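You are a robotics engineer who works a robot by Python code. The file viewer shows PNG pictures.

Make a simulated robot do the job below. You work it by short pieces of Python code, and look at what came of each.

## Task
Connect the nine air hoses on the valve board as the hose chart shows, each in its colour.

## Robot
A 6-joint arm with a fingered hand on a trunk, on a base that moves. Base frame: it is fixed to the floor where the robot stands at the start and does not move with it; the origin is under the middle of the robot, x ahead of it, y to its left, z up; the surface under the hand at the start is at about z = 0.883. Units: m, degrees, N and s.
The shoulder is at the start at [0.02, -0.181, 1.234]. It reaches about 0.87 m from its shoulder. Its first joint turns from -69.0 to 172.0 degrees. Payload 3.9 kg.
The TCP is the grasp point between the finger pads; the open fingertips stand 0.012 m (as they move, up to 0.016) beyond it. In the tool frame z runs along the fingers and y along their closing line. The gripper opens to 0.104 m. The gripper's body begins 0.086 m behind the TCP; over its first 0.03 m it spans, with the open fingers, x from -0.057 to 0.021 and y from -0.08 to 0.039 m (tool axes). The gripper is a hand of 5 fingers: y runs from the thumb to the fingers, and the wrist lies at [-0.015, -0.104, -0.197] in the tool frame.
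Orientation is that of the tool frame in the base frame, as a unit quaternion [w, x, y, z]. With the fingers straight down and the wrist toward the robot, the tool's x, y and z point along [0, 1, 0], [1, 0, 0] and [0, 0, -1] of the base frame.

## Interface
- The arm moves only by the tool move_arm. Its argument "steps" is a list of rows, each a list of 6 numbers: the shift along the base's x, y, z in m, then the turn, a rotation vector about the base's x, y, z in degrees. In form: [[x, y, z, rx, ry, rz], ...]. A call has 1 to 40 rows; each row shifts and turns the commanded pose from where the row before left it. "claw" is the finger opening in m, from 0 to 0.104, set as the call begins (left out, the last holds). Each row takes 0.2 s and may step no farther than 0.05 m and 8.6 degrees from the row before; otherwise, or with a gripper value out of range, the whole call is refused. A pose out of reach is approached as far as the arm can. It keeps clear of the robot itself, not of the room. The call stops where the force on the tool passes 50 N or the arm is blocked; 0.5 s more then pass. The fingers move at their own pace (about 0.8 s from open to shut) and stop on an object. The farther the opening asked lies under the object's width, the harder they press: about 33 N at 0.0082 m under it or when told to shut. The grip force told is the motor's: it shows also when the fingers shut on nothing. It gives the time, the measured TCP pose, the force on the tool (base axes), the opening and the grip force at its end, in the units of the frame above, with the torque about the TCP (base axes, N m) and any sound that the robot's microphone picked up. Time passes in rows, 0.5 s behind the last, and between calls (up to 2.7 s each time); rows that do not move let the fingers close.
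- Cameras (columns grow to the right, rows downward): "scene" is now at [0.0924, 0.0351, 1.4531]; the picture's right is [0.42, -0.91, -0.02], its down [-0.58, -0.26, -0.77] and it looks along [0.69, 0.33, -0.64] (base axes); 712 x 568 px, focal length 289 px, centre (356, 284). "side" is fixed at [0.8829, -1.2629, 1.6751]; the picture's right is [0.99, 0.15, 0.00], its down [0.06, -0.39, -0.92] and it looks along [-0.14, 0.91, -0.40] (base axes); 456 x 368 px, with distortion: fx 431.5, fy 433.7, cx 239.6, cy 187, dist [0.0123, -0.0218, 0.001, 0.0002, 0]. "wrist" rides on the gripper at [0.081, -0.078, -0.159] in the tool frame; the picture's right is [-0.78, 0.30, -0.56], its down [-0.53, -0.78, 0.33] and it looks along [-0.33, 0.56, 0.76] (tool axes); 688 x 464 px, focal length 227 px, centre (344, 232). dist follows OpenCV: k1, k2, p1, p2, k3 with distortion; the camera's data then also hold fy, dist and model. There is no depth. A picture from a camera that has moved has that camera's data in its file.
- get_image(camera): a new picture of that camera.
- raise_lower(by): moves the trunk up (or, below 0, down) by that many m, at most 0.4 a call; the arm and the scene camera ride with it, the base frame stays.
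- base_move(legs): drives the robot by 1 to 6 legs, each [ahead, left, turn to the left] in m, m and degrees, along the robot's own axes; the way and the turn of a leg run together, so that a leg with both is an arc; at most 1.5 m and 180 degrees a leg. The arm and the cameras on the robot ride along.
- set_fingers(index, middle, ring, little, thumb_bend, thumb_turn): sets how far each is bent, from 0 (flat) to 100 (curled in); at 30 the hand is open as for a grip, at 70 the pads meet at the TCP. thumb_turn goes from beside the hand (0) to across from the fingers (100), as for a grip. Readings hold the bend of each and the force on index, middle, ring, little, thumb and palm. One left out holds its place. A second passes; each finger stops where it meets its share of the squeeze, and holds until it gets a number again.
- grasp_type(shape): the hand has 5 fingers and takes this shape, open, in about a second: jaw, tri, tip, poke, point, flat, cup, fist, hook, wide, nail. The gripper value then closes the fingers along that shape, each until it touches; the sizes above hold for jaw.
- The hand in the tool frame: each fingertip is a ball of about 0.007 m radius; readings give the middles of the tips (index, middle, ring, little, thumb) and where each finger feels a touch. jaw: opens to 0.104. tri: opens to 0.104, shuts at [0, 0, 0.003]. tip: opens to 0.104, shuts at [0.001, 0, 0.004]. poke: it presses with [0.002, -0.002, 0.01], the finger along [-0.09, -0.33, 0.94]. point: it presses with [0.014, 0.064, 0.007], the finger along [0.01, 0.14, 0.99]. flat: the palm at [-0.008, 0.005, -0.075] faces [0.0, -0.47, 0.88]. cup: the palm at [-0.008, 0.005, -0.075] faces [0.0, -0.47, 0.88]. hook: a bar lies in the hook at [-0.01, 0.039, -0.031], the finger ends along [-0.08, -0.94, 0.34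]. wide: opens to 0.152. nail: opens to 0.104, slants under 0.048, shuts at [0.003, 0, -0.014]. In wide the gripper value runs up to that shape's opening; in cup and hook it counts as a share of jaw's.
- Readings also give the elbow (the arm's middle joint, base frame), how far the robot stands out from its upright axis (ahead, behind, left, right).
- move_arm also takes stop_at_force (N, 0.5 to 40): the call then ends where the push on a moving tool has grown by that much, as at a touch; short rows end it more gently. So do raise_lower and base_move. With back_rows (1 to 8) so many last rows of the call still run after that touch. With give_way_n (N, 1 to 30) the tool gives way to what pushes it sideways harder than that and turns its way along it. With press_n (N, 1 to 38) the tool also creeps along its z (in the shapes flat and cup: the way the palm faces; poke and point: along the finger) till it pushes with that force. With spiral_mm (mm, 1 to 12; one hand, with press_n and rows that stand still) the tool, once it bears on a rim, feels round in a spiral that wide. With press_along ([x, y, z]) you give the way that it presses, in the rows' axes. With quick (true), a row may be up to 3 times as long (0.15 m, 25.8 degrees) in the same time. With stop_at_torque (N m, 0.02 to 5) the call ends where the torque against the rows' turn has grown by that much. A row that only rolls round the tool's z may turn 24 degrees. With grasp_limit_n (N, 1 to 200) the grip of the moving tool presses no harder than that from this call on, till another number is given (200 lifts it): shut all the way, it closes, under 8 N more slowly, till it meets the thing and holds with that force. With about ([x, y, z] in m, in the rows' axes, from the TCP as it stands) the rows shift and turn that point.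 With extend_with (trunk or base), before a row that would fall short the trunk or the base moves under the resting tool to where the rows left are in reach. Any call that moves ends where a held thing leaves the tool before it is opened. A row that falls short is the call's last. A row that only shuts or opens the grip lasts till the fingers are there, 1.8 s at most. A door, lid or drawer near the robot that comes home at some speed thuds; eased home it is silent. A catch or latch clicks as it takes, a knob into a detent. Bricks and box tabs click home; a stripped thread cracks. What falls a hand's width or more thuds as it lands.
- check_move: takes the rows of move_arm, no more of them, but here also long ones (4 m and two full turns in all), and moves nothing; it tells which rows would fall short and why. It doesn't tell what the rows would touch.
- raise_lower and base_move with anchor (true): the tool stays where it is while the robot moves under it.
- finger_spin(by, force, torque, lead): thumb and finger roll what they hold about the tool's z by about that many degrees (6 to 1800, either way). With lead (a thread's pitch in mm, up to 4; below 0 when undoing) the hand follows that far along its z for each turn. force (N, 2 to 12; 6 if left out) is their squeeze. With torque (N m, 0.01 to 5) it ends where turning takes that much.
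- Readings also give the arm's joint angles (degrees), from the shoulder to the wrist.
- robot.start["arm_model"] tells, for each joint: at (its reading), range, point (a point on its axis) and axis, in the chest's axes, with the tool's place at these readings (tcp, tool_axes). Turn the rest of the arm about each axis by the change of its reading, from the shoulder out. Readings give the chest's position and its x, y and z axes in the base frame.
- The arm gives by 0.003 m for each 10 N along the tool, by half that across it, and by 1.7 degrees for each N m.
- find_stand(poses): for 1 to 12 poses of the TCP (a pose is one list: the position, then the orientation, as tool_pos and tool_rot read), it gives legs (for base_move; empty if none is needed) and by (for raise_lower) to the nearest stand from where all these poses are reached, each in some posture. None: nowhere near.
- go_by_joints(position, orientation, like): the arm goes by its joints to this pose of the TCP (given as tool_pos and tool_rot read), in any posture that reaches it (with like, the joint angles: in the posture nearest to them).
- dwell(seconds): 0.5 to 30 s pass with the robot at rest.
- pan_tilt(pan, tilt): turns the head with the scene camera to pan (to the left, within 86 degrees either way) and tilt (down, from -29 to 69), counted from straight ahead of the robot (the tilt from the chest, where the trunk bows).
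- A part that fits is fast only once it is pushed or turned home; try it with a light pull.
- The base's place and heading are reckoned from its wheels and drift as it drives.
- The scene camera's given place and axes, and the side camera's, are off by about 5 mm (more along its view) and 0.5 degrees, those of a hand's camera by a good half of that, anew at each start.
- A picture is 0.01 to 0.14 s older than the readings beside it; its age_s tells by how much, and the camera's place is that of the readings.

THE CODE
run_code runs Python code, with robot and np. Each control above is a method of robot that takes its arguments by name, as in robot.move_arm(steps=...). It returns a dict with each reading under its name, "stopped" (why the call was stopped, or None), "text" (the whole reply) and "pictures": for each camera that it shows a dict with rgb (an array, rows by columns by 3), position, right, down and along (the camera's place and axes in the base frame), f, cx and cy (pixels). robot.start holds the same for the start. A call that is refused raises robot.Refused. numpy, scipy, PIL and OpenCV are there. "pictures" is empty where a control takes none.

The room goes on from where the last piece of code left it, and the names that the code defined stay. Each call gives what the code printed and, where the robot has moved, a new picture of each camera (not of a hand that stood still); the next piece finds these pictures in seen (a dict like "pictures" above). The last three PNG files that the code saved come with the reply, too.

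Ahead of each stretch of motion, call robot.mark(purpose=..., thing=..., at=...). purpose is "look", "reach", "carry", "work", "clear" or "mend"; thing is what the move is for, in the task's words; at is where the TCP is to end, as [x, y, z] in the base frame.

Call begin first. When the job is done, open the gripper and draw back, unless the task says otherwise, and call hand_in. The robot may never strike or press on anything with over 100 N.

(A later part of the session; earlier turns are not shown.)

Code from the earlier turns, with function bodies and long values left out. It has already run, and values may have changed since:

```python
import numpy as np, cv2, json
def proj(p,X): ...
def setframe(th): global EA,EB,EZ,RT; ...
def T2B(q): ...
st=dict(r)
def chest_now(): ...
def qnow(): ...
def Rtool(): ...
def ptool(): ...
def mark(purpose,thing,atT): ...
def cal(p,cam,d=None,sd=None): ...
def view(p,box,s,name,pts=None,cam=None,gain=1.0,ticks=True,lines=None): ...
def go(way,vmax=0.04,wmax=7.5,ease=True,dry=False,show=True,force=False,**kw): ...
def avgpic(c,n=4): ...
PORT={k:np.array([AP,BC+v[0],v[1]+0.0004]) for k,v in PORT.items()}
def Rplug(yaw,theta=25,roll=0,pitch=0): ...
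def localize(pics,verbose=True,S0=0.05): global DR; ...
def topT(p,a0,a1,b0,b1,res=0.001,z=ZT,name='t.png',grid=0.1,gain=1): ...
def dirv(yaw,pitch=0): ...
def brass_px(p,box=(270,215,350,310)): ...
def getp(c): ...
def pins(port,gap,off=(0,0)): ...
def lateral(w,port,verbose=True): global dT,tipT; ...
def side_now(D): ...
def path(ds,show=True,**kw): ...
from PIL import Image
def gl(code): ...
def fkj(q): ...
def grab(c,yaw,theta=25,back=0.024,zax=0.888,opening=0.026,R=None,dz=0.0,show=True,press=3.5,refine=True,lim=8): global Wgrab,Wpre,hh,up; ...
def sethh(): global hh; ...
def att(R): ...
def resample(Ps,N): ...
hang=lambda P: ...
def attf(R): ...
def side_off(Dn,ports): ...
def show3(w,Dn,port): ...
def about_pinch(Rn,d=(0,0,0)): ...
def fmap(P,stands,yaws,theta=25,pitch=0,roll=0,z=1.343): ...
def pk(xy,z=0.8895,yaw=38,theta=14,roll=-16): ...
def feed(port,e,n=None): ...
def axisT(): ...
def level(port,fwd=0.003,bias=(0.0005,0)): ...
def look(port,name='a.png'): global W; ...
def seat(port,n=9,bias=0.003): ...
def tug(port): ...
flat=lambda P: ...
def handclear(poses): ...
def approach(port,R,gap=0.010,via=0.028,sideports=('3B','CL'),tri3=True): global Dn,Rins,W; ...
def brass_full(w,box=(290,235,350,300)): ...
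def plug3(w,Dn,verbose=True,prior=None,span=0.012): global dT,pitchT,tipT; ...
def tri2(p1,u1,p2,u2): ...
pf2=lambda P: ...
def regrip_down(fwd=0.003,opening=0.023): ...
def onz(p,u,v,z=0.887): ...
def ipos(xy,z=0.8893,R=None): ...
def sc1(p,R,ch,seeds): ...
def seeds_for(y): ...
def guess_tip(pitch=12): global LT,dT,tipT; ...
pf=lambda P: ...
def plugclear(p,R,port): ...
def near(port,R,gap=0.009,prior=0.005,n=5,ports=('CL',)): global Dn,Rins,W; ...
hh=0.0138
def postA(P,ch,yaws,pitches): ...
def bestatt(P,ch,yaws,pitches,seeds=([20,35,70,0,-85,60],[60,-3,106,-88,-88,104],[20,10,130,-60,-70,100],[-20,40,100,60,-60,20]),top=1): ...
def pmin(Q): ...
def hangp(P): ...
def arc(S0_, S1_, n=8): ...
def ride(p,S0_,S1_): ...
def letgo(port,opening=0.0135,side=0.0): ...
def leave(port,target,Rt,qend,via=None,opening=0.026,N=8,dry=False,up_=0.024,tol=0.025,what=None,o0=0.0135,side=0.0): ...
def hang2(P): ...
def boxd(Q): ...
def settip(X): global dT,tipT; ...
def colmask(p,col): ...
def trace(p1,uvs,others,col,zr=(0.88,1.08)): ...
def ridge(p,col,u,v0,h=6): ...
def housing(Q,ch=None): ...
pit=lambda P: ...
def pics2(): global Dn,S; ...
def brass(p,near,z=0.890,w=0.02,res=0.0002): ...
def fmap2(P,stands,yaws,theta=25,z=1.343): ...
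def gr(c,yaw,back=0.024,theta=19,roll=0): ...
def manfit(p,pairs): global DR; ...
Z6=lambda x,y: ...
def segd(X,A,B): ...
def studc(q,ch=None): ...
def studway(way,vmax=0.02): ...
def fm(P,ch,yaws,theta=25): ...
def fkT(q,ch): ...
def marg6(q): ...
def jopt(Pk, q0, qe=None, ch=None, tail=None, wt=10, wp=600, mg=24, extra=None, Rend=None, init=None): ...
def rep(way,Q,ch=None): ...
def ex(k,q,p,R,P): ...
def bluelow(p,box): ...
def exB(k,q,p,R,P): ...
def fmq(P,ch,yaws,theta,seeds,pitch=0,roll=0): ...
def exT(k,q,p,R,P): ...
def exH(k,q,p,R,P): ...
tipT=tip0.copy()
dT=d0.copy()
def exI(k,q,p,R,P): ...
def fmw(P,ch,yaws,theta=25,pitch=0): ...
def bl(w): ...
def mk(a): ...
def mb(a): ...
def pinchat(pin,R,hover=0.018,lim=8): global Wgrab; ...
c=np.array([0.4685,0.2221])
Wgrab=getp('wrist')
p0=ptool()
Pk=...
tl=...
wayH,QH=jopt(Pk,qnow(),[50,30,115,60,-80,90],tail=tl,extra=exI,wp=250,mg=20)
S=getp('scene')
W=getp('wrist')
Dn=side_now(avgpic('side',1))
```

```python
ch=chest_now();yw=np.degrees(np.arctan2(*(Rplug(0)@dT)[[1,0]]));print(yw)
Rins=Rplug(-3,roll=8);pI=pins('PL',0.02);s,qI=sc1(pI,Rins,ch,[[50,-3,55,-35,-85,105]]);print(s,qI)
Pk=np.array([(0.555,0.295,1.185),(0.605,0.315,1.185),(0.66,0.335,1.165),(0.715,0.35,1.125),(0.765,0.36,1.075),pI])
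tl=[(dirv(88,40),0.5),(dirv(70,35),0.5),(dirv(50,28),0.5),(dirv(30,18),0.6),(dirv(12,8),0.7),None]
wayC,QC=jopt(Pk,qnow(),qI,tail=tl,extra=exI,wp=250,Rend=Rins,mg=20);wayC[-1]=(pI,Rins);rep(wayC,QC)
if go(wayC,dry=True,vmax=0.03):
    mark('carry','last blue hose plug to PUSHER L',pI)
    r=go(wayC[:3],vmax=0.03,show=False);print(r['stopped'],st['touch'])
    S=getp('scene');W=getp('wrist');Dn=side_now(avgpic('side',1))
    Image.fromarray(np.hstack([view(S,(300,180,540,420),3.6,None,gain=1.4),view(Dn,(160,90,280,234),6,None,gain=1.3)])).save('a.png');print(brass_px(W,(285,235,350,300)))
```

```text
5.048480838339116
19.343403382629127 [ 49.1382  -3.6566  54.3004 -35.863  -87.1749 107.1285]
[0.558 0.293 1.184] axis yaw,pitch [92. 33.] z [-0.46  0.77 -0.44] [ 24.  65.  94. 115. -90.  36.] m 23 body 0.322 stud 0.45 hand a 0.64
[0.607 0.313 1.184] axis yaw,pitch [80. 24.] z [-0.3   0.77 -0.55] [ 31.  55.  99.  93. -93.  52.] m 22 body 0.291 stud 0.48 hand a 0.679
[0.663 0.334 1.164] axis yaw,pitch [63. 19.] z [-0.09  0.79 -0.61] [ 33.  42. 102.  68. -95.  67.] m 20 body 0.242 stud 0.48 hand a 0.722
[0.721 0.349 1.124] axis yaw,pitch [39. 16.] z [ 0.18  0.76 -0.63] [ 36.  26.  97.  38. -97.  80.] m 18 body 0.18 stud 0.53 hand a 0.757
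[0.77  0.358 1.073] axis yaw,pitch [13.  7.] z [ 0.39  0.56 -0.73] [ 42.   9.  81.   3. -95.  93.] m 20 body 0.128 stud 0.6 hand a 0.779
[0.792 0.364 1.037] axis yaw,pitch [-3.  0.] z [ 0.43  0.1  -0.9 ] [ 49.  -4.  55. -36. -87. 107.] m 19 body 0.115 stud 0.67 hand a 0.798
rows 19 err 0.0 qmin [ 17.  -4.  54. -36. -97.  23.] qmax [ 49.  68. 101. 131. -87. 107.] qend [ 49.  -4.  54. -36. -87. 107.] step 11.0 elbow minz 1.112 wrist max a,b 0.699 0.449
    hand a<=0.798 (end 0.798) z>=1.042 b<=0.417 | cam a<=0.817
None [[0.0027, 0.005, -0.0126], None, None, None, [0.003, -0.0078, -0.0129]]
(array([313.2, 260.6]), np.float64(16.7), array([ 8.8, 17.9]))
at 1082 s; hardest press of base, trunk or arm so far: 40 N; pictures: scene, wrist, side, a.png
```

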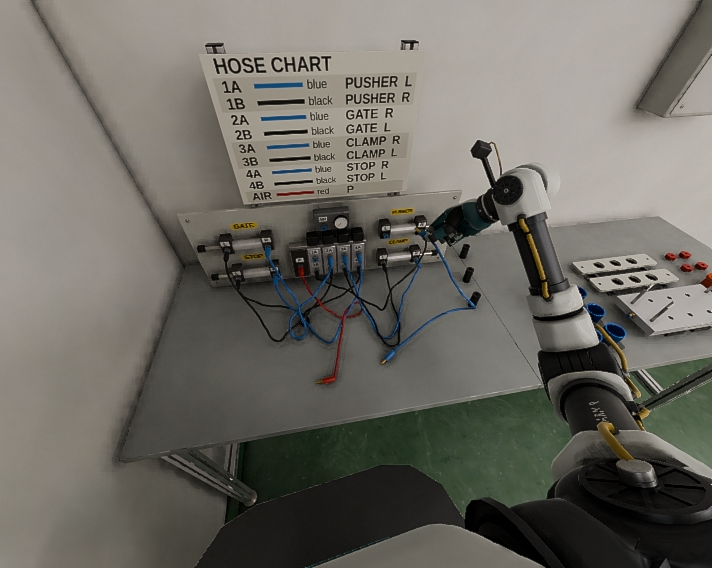

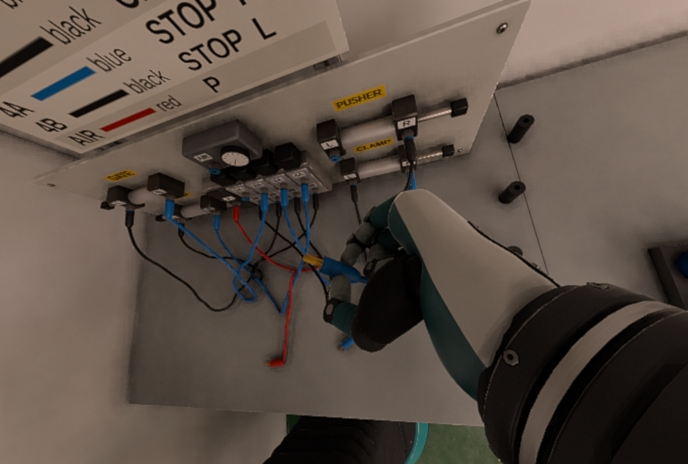

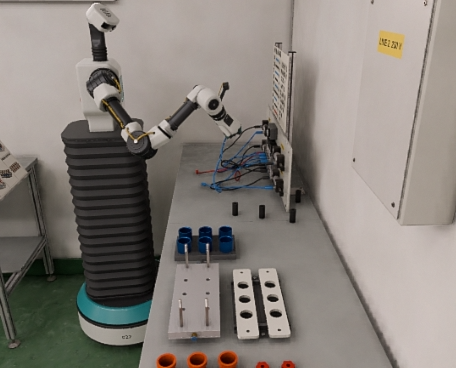

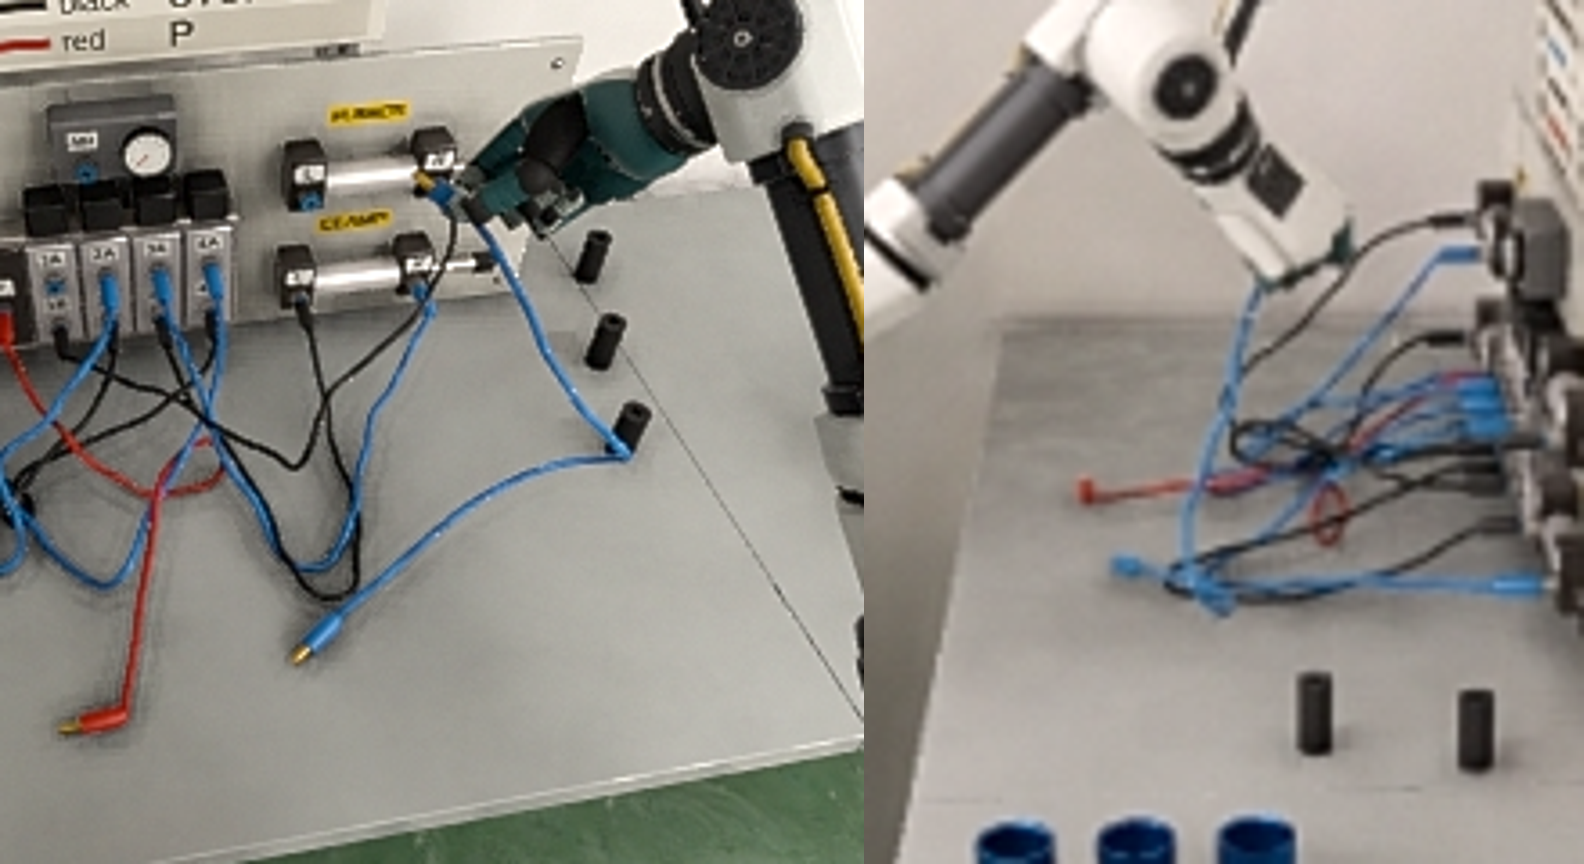

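```python
r=go(wayC[3:],vmax=0.025,show=False);print(r['stopped'],st['touch'],st['finger forces'],(np.array(st['wrist_force'])@RT).round(1))
S=cal(avgpic('scene',2),'scene');W=cal(avgpic('wrist',2),'wrist');localize([S,W],S0=0.008,verbose=2)
Dn=side_now(avgpic('side',6));sethh();print(brass_px(W,(285,235,350,300)))
x=plug3(W,Dn,prior=0.002);print((x-PORT['PL'])*1000);show3(W,Dn,'PL')
topT(S,0.38,0.82,0.05,0.7,0.0005,z=0.887,name='b.png',grid=0.05,gain=1.3);
```

```text
None [[0.002, 0.0049, -0.0102], None, None, None, [0.0026, -0.0071, -0.012]] [3.9, 0.1, 0.0, 0.1, 3.6, 0.1] [ 0.  -0.7 -0.5]
drift [13.3 -3.6] -2.61 n 19 rms 0.22 base [0.109 0.598 4.988]
[('patch0', [0.0, -0.0]), ('patch1', [0.0, -0.0]), ('patch2', [0.0, 0.0]), ('patch3', [0.0, 0.1]), ('patch5', [-0.2, -0.0]), ('patch6', [-0.2, 0.0]), ('patch7', [-0.2, 0.1]), ('patch8', [-0.1, 0.0]), ('patch9', [-0.1, -0.0]), ('patch10', [-0.1, 0.1]), ('patch11', [-0.1, 0.1]), ('patch12', [0.1, 0.1]), ('patch13', [-0.1, -0.2]), ('patch14', [-0.7, -0.1]), ('patch17', [0.1, 0.1]), ('patch18', [-0.3, -0.1]), ('1A', [0.0, -0.3]), ('AIR', [-0.1, -0.5]), ('PL', [0.8, -0.4])]
(array([312.8, 260.4]), np.float64(20.8), array([ 6.9, 18.7]))
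brass(tool) [ 0.0287 -0.0073 -0.0098] L 0.0268 q 72.9 in-hand pitch 21.2 world yaw,pitch [ 5.4 22.6]
[-22.3494   0.3678  13.6569]
at 1092 s; hardest press of base, trunk or arm so far: 40 N; pictures: scene, wrist, side, a.png, b.png
```

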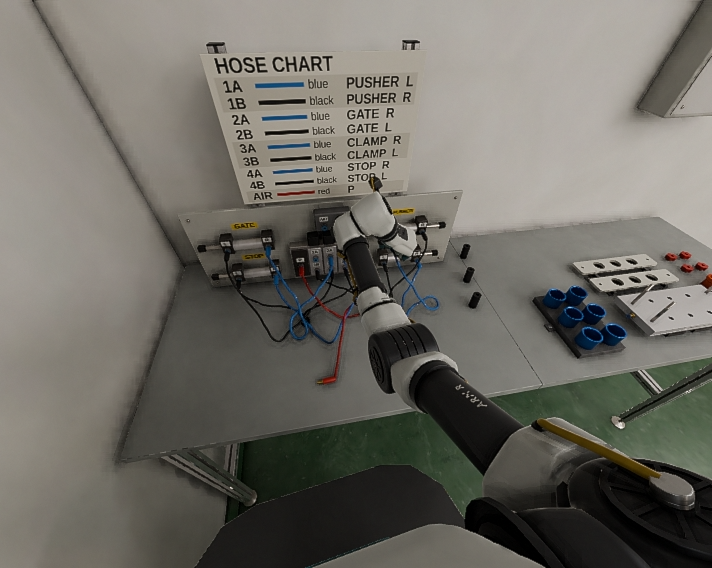

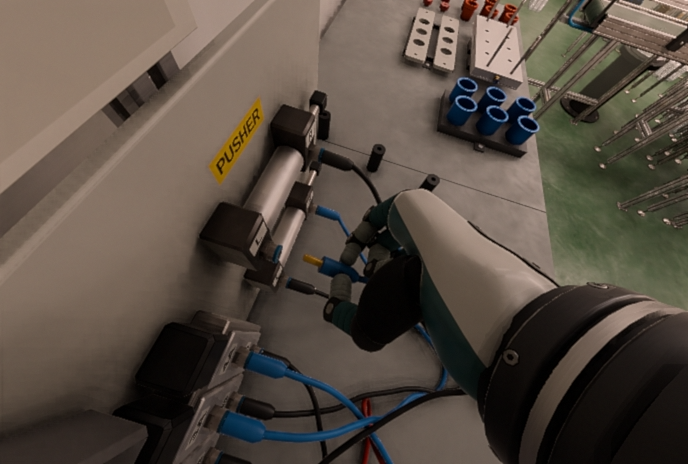

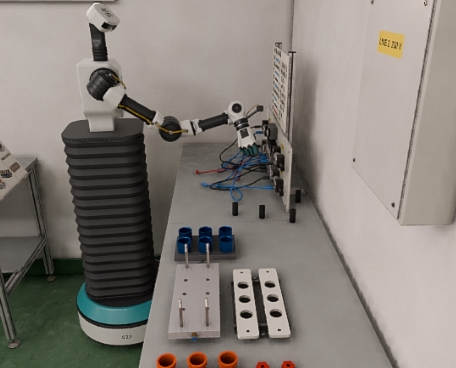

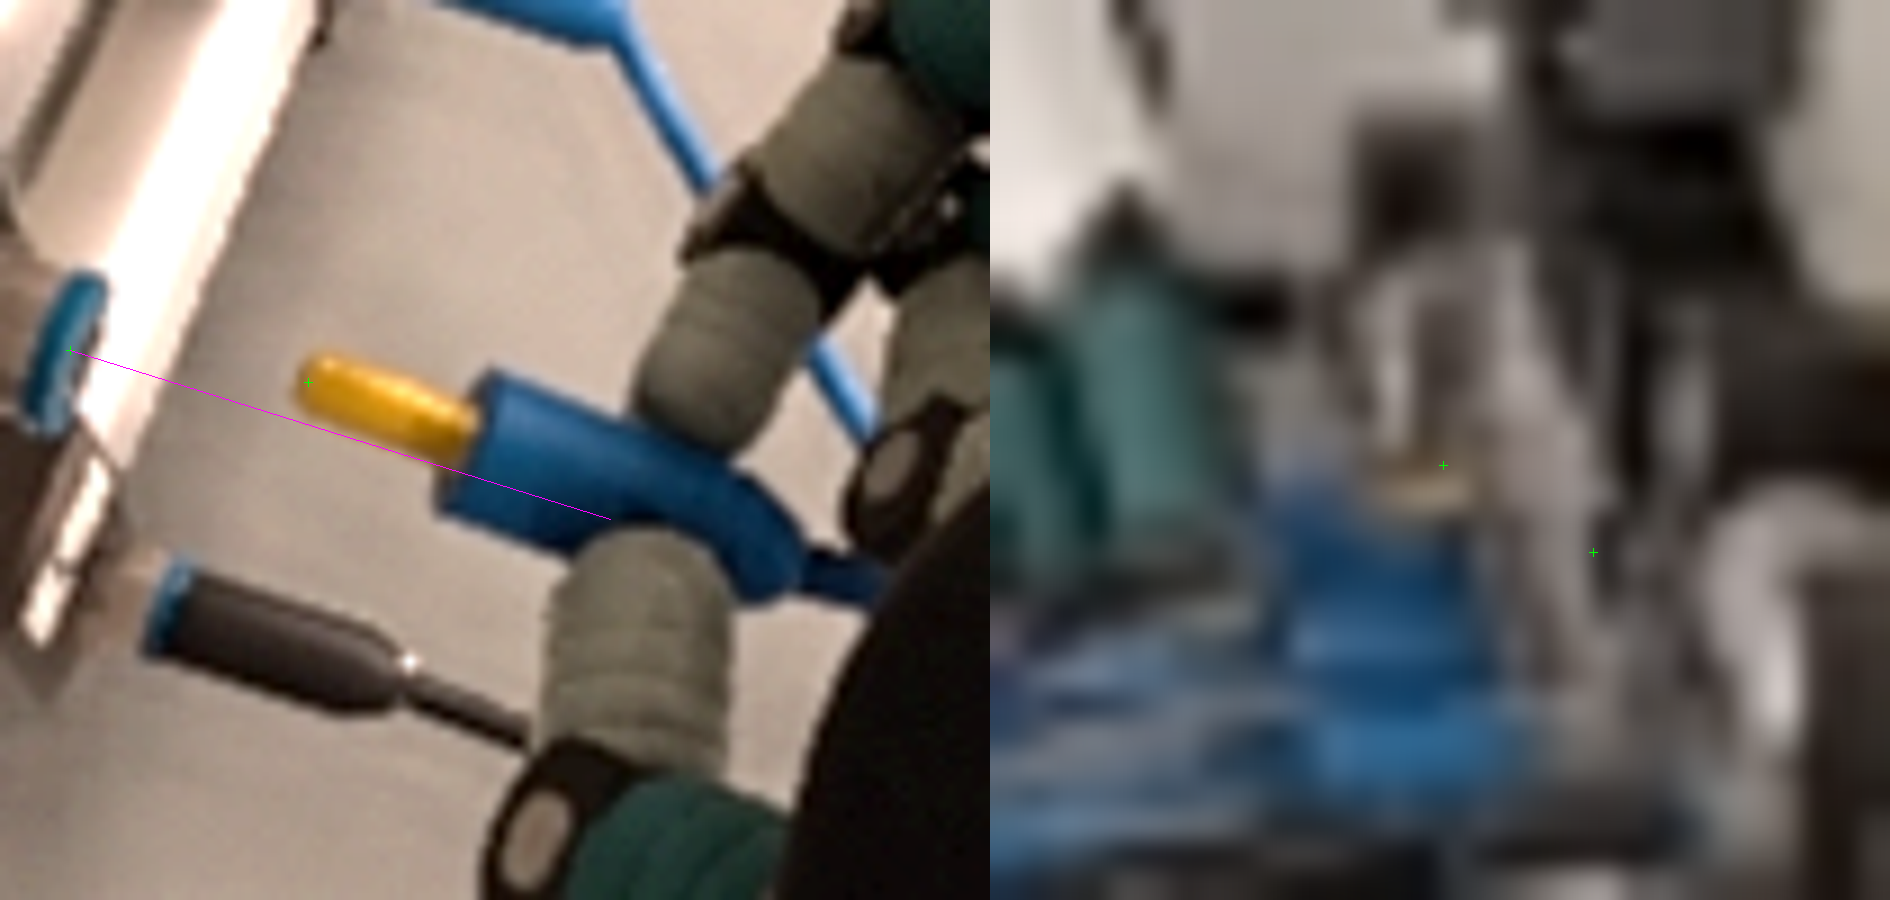

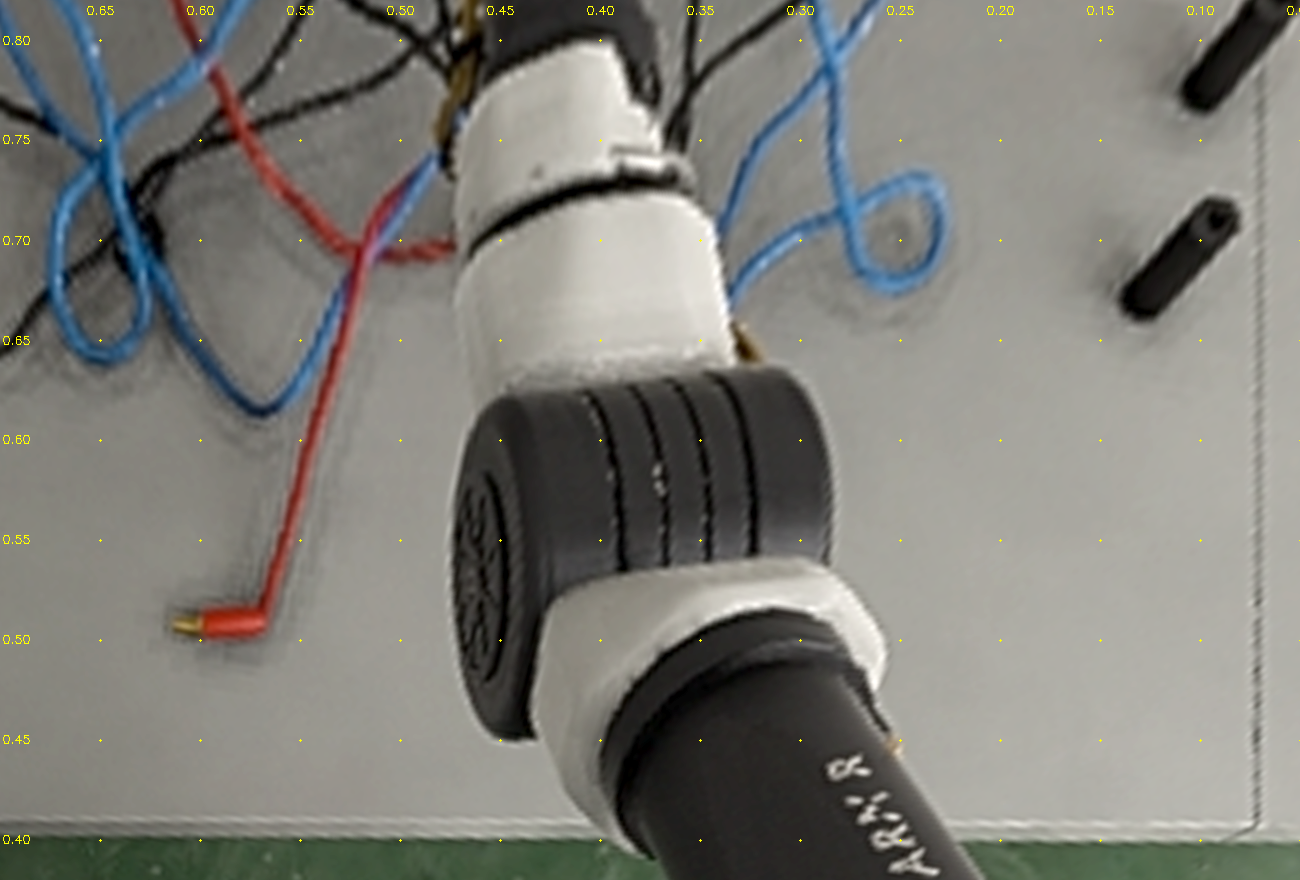

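```python
for y,roll,pi_ in ((-5,8,0),(-5,8,-5),(-5,8,-9),(-5,14,-9),(-3,14,-9)):
    R=Rplug(y,roll=roll,pitch=pi_);v=R@dT;Rins=R
    pe=PORT['PL']+[-0.010,0,0]-R@axisT()
    print(y,roll,pi_,np.degrees([np.arctan2(v[1],v[0]),np.arcsin(v[2])]).round(1),[(round(s),None if q is None else q.round().astype(int).tolist()) for s,q in [sc1(p,R,ch,[qnow()]) for p in (pins('PL',0.008),pe)]],handclear([(pe-[0.008,0,0],R)])[0])
```

```text
-5 8 0 [ 3.7 22.5] [(20, [53, -3, 45, -36, -84, 112]), (7, [63, -3, 27, -36, -78, 117])] hand a<=0.836 (end 0.836) z>=1.042 b<=0.422 | cam a<=0.855
-5 8 -5 [ 3.4 17.6] [(19, [57, -3, 39, -35, -86, 111]), (-99, None)] hand a<=0.836 (end 0.836) z>=1.045 b<=0.422 | cam a<=0.872
-5 8 -9 [ 3.3 13.6] [(12, [61, -3, 32, -33, -87, 110]), (-99, None)] hand a<=0.836 (end 0.836) z>=1.045 b<=0.421 | cam a<=0.884
-5 14 -9 [ 0.9 14.4] [(15, [61, -2, 35, -27, -89, 109]), (-99, None)] hand a<=0.836 (end 0.836) z>=1.044 b<=0.415 | cam a<=0.884
-3 14 -9 [ 2.9 14.4] [(17, [60, -1, 37, -27, -89, 107]), (-99, None)] hand a<=0.836 (end 0.836) z>=1.044 b<=0.415 | cam a<=0.882
at 1092 s; hardest press of base, trunk or arm so far: 40 N; pictures: none, as the robot has not moved
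```

```python
Rins=Rplug(-6,roll=11,pitch=-2)
mark('work','push the blue hose into PUSHER L',pins('PL',-0.016))
r=go([(pins('PL',0.0075),Rins)],vmax=0.008,show=False);print(r['stopped'],st['touch'],st['finger forces'])
W=cal(avgpic('wrist',2),'wrist');Dn=side_now(avgpic('side',8));sethh();print(brass_px(W,(295,235,350,300)))
x=plug3(W,Dn,prior=0.009,span=0.009);print((x-PORT['PL'])*1000);show3(W,Dn,'PL')
```

```text
None [[0.0009, 0.0049, -0.0092], None, None, None, [0.0039, -0.0081, -0.0106]] [4.2, 0.0, 0.0, 0.1, 3.8, 0.0]
(array([312.2, 261.3]), np.float64(20.4), array([ 6.5, 18. ]))
brass(tool) [ 0.0274 -0.0066 -0.0065] L 0.0255 q 7.5 in-hand pitch 16.3 world yaw,pitch [ 0.1 16. ]
[-5.0485 -0.6477 -4.7426]
at 1100 s; hardest press of base, trunk or arm so far: 40 N; pictures: scene, wrist, side, a.png
```

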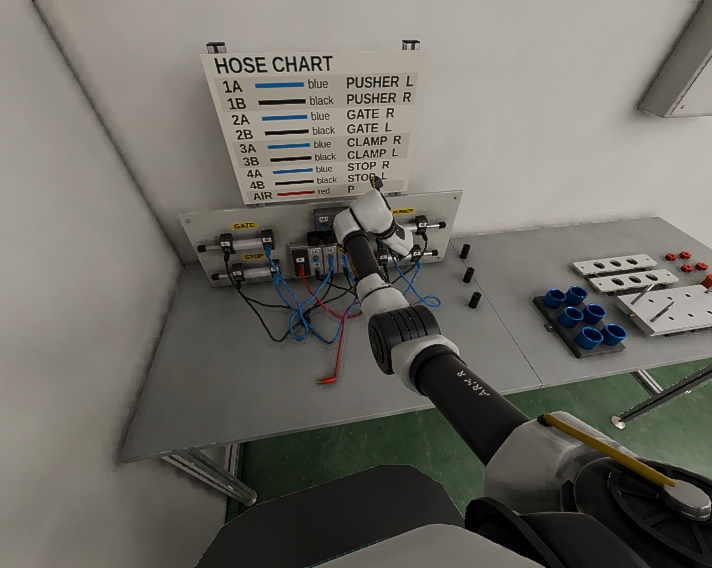

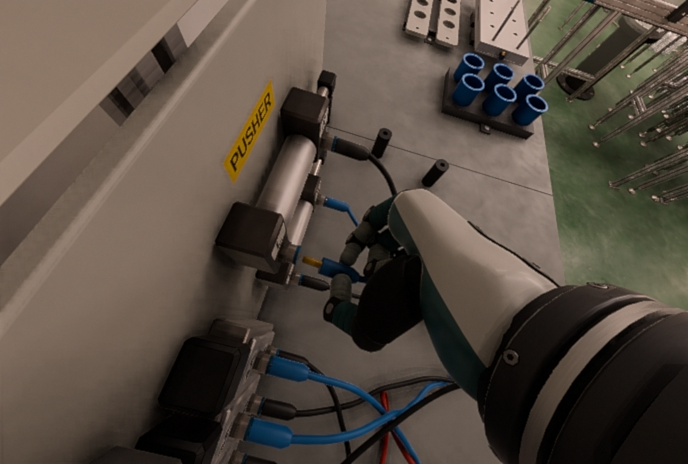

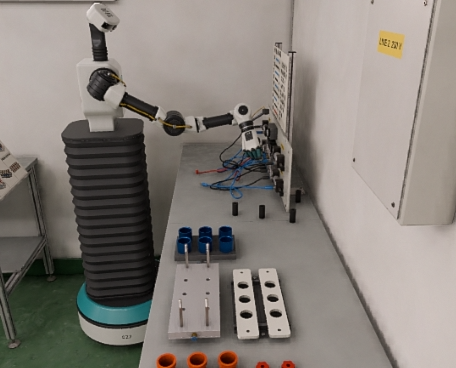

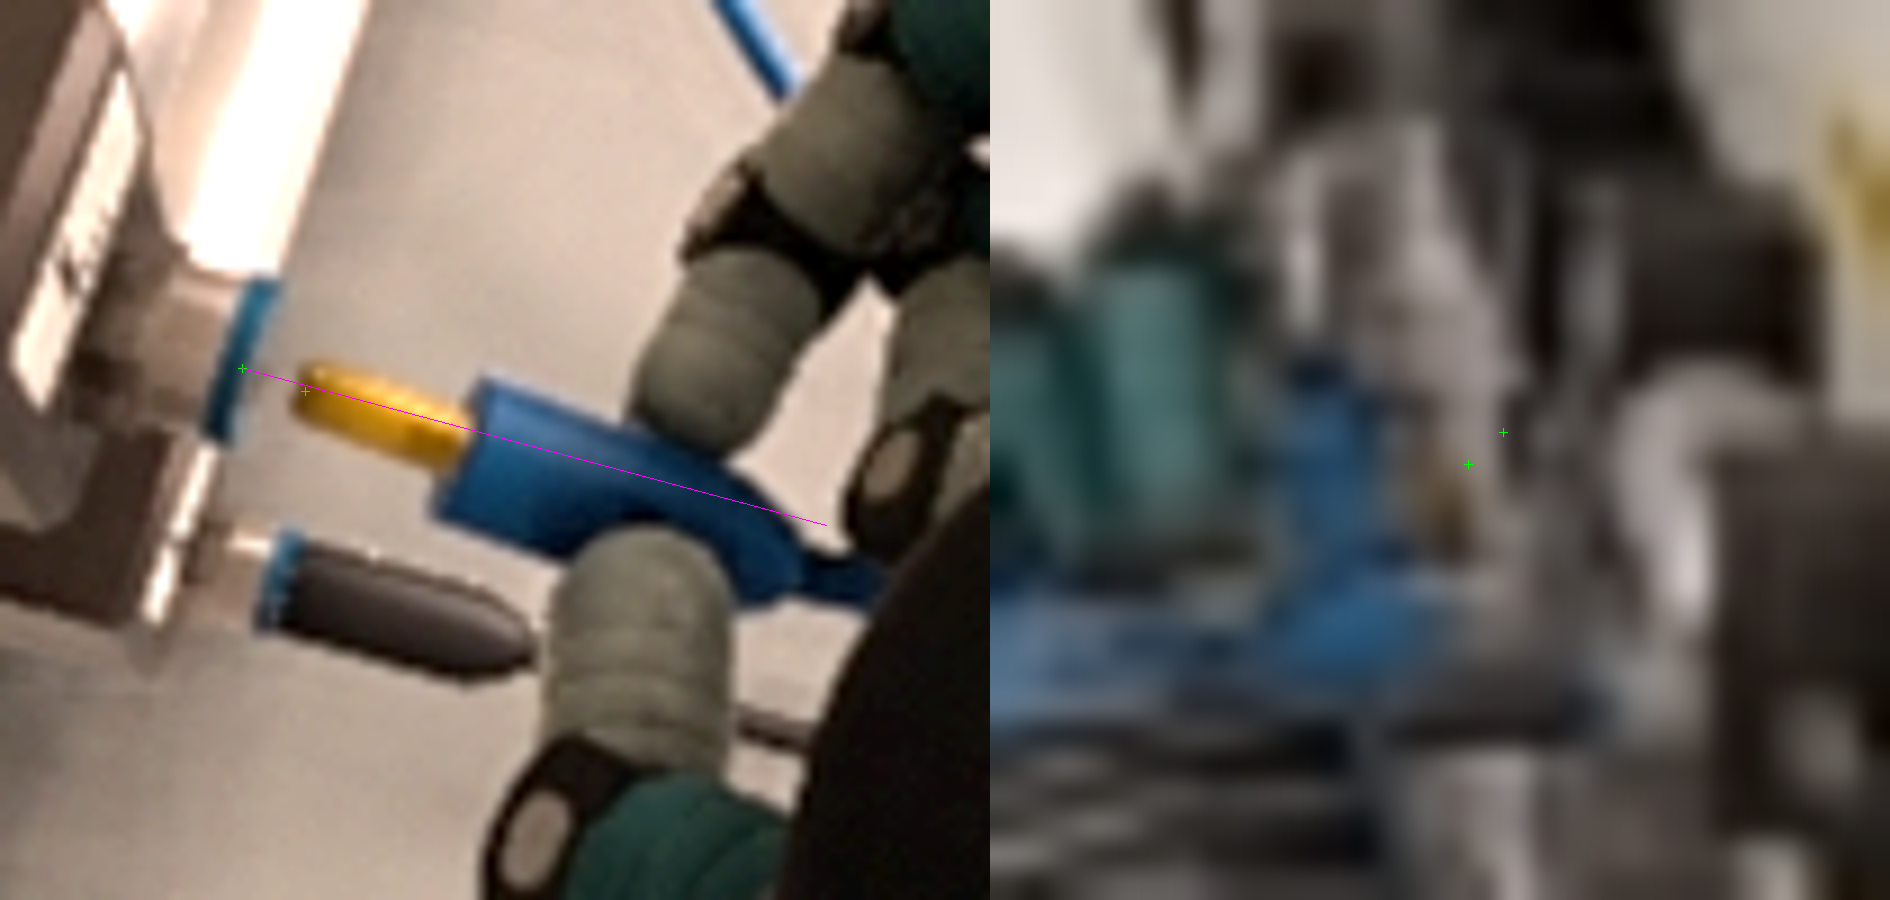

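```python
D1=Dn
r=path([[0,0.0005,0.003],[0,0.0004,0.003]],show=False)
W=cal(avgpic('wrist',2),'wrist');Dn=side_now(avgpic('side',8));sethh();print(st['touch'],brass_px(W,(295,235,350,300)))
x=plug3(W,None,prior=0.0055);print((x-PORT['PL'])*1000);show3(W,Dn,'PL')
u=proj(Dn,T2B(PORT['PL']));print(u);x0,y0=int(u[0])-6,int(u[1])-4
for D in (D1,Dn):
    a=D['rgb'][y0:y0+10,x0:x0+9].astype(int);print(x0,y0);print(np.hstack([a[...,0]-a[...,2],np.zeros((10,1),int)+999,a.mean(2).round().astype(int)]))
```

```text
[[0.0001, 0.0044, -0.0095], None, None, None, [0.0036, -0.0086, -0.0108]] (array([312.3, 261.1]), np.float64(20.5), array([ 6.6, 17.9]))
brass(tool) [ 0.0269 -0.0059 -0.0054] L 0.0256 q None in-hand pitch 13.0 world yaw,pitch [-1.5 12.4]
[-5.1832  0.8083 -2.0304]
[270.1138 154.4021]
264 150
[[  5   9  13  14  13  10   7   5   6 999  46  55  57  88 101 103  43   6  50]
 [ -1   5  11  13  13  11   8   6   5 999  42  65  68  91 103 104  51   7  38]
 [-15  -6   6  12  12  10   7   6   6 999  25  55  58  81  98 110  74  21  43]
 [-34 -20  -2   9  12  10   6   5   7 999  43  29  36  44  83  94  31  36  49]
 [-48 -30  -6  11  15  10   5   6   8 999  52  35  55  51  89  95  30  59  51]
 [-50 -34  -4  17  20  14   8   6   7 999  46  42  50  51  75  95  34  45  39]
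 [-50 -35  -4  19  24  17  10   7   7 999  51  51  58  53  50  82  58  56  44]
 [-45 -37 -12  11  18  14  10   8   6 999  51  52  51  44  34  77  86  62  50]
 [-41 -39 -23  -3   9  11   9   7   6 999  45  40  31  41  34  64  77  54  47]
 [-47 -49 -38 -19  -1   9  10   8   7 999  44  58  63  79  78  94  79  48  45]]
264 150
[[  6   8  12  13  14  11   7   6   5 999  45  58  59  89 102 106  44   7  52]
 [  0   4  11  14  13  11   8   6   6 999  42  72  76  95 106 106  51   7  39]
 [-13  -6   7  13  14  11   7   7   7 999  27  57  60  87 102 112  73  20  42]
 [-31 -18   2  14  16  11   7   7   8 999  40  31  31  47  85  97  34  36  48]
 [-42 -26   1  20  21  14   8   7   9 999  40  39  50  48  64  87  30  59  49]
 [-45 -31  -1  20  24  16   9   7   9 999  43  48  68  62  62  85  35  50  42]
 [-48 -38 -12  10  18  14   9   7   6 999  38  39  45  53  54  89  57  57  47]
 [-50 -45 -24  -1  11  11   8   7   6 999  45  41  36  52  40  78  84  60  51]
 [-49 -47 -29  -8   5  10   9   6   6 999  40  38  33  50  40  65  76  50  49]
 [-54 -52 -39 -19  -1   9   8   7   6 999  44  60  64  78  76  94  79  43  51]]
at 1104 s; hardest press of base, trunk or arm so far: 40 N; pictures: scene, wrist, side, a.png
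```

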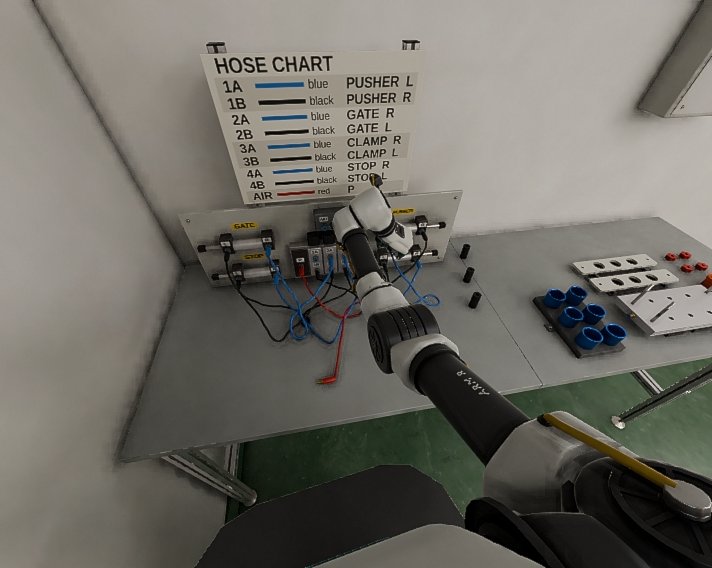

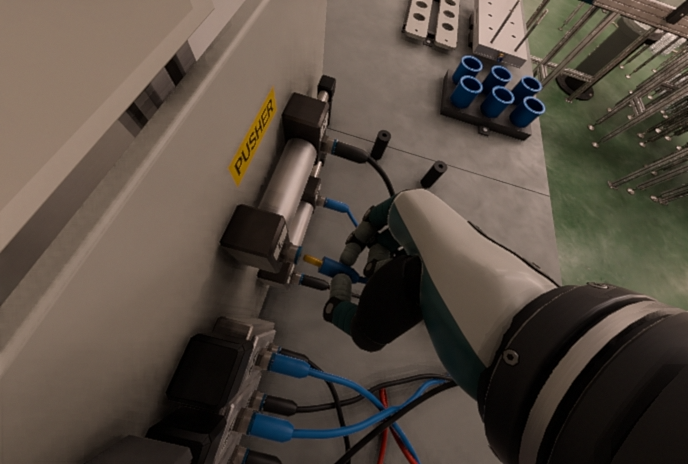

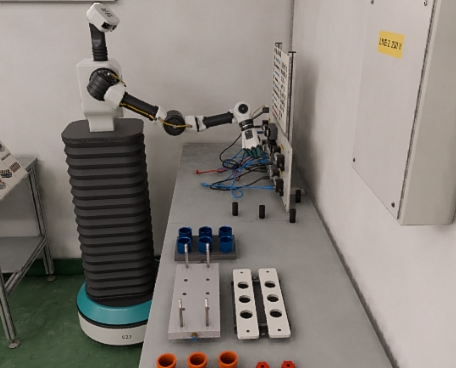

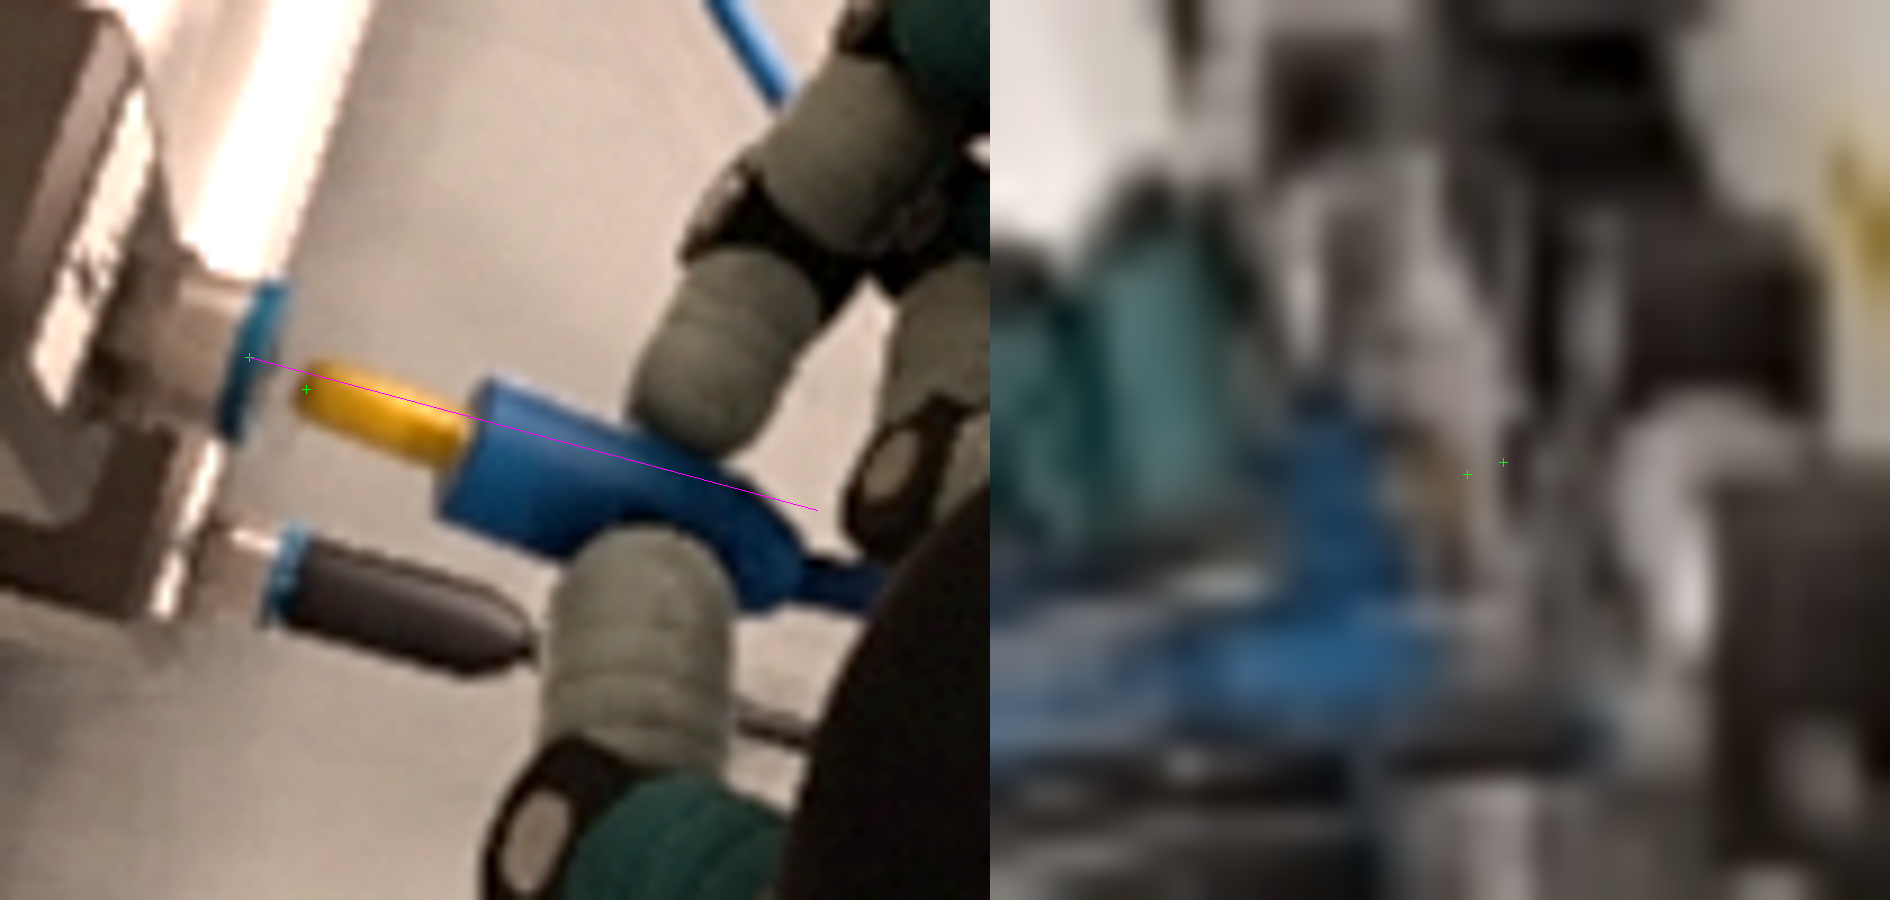

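```python
r=path([[0.001,-0.0007,0.0014]]+[[0.0015,0,0]]*5,stop_at_force=2.5,show=False);print(bool(r['stopped']),(np.array(r['wrist_force'])@RT).round(1),(ptool()+Rtool()@tipT-PORT['PL'])*1000,r['finger forces'],r['touch']);look('PL')
```

```text
True [-1.7  0.9 -0.4] [ 1.6244  0.4625 -0.5223] [4.5, 0.0, 0.0, 0.0, 5.3, 0.0] [[0.0, 0.0039, -0.0098], None, None, None, [0.0047, -0.009, -0.0117]]
brass (array([315.5, 262.5]), np.float64(20.1), array([ 6.4, 15. ]))
at 1106 s; hardest press of base, trunk or arm so far: 40 N; pictures: scene, wrist, side, a.png
```

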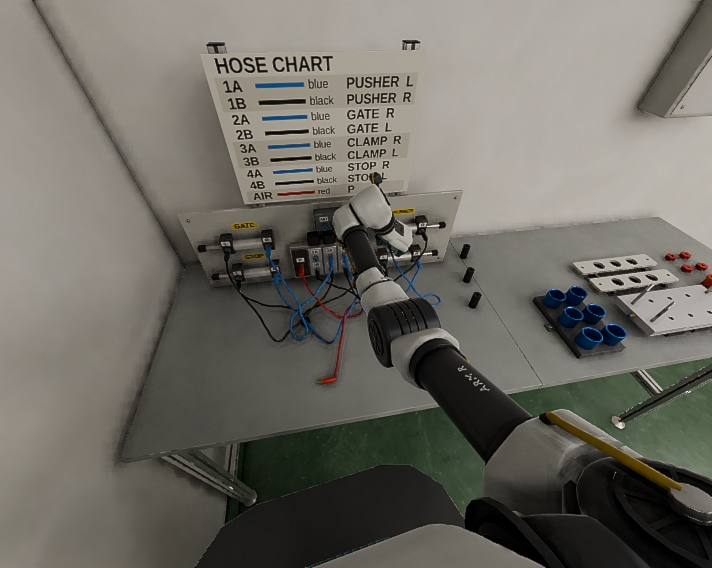

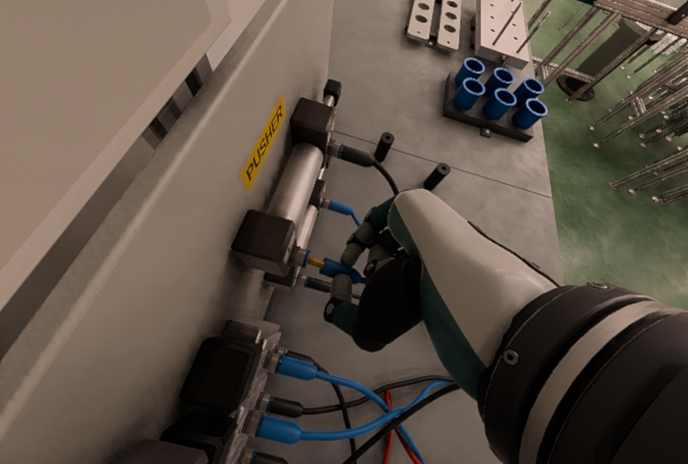

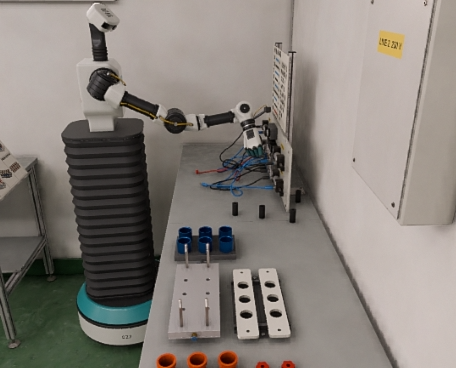

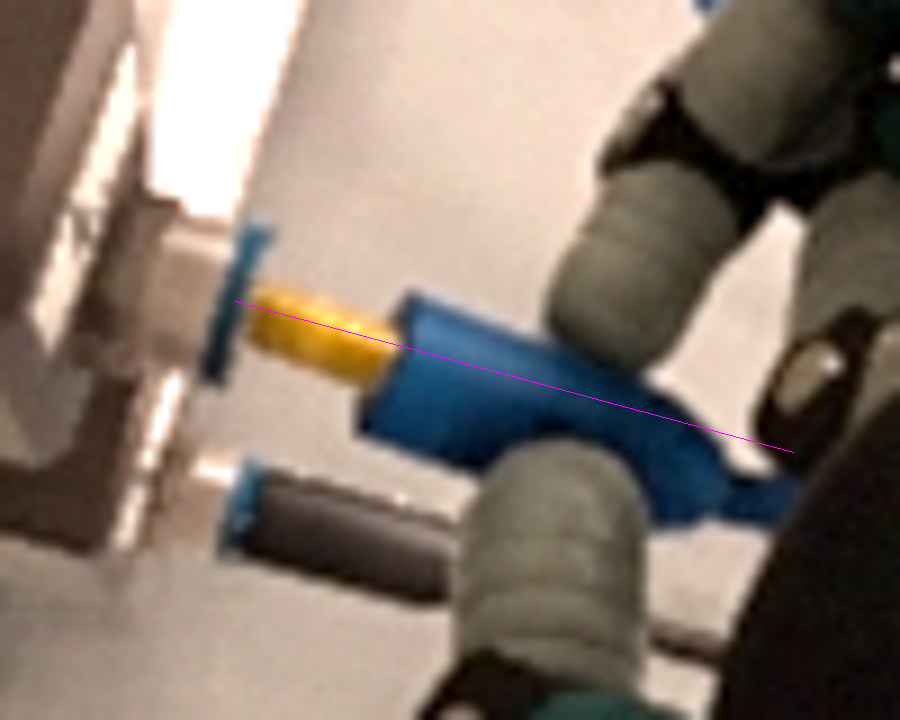

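```python
print((ptool()+Rtool()@axisT()-PORT['PL'])*1000,hh)
level('PL',fwd=0.004,bias=(0.0005,0));look('PL');print(st['finger forces'])
```

```text
[-31.9887  -0.8204  -7.6441] 0.01077796637415239
level [4.  1.3 7.6] stop False F [-3.6  0.4 -1.8] [[0.0033, 0.0049, -0.0099], None, None, None, [0.0034, -0.0079, -0.0102]]
brass (array([316.8, 263. ]), np.float64(21.3), array([ 5.9, 11.4]))
[7.4, 0.0, 0.1, 0.0, 7.2, 0.1]
at 1108 s; hardest press of base, trunk or arm so far: 40 N; pictures: scene, wrist, side, a.png
```

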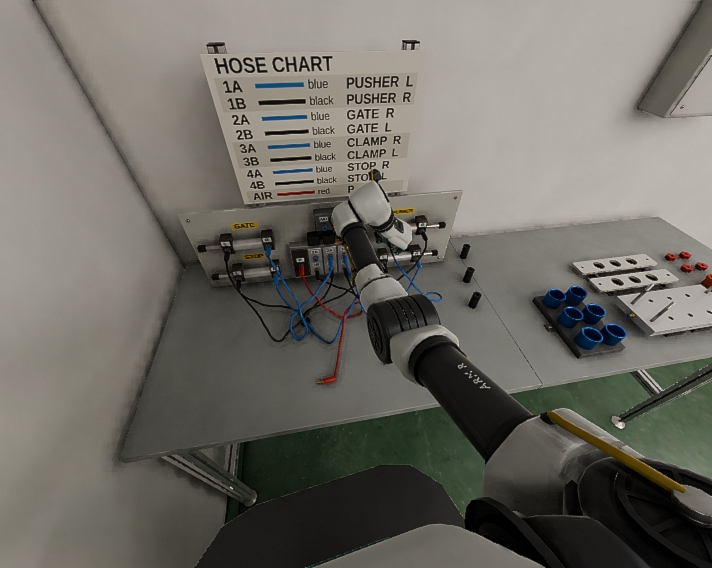

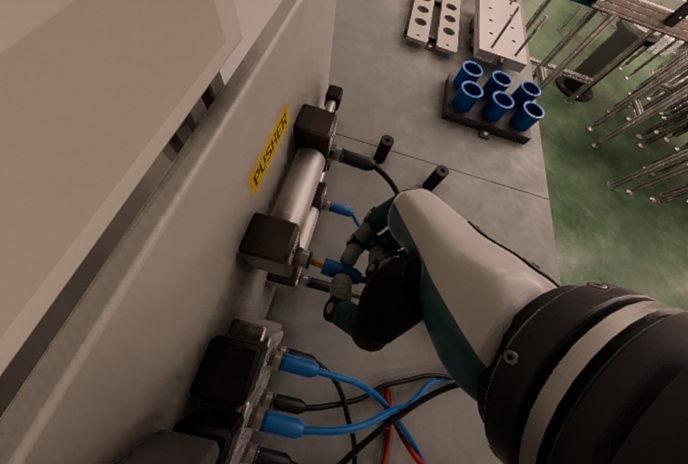

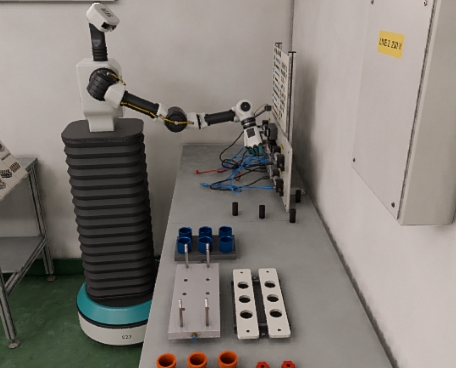

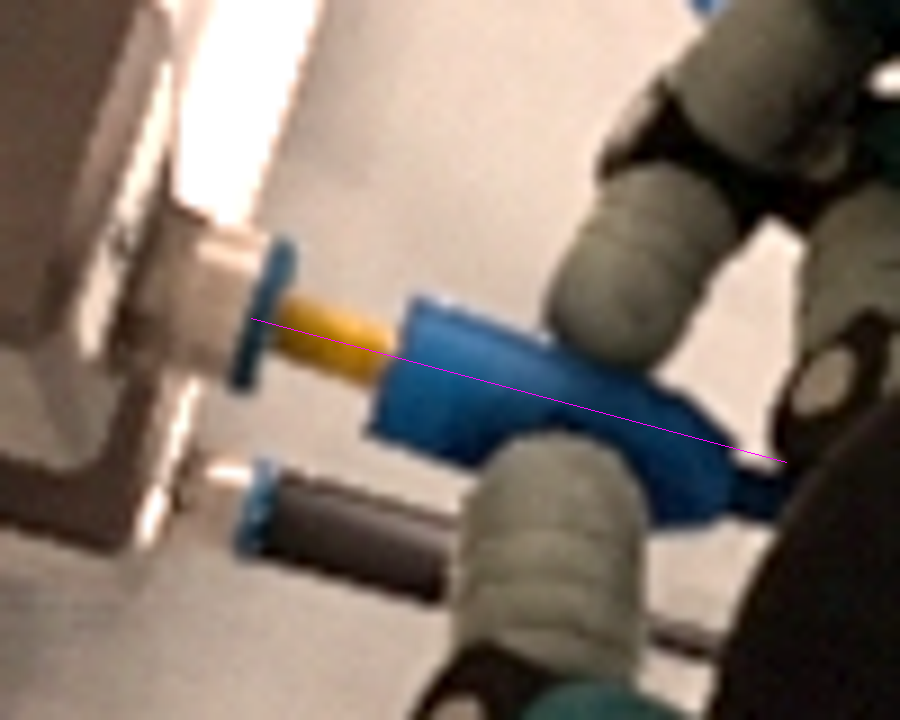

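```python
r=path([[0.001,-0.0008,-0.0004],[0.001,-0.0007,-0.0003],[0.0012,0,0],[0.0012,0,0]],stop_at_force=4,show=False);print(bool(r['stopped']),(np.array(r['wrist_force'])@RT).round(1),(ptool()+Rtool()@axisT()-PORT['PL'])*1000,r['finger forces'],r['touch'],qnow());look('PL')
```

```text
False [-3.5  1.5 -0.7] [-25.2465  -0.1428   0.2646] [7.4, 0.1, 0.1, 0.1, 8.8, 0.0] [[0.0014, 0.0044, -0.0099], None, None, None, [0.0054, -0.0086, -0.0104]] [ 58.3  -2.7  38.8 -32.4 -84.5 112.6]
brass (array([319.5, 264.9]), np.float64(17.3), array([5.7, 6.7]))
at 1109 s; hardest press of base, trunk or arm so far: 40 N; pictures: scene, wrist, side, a.png
```

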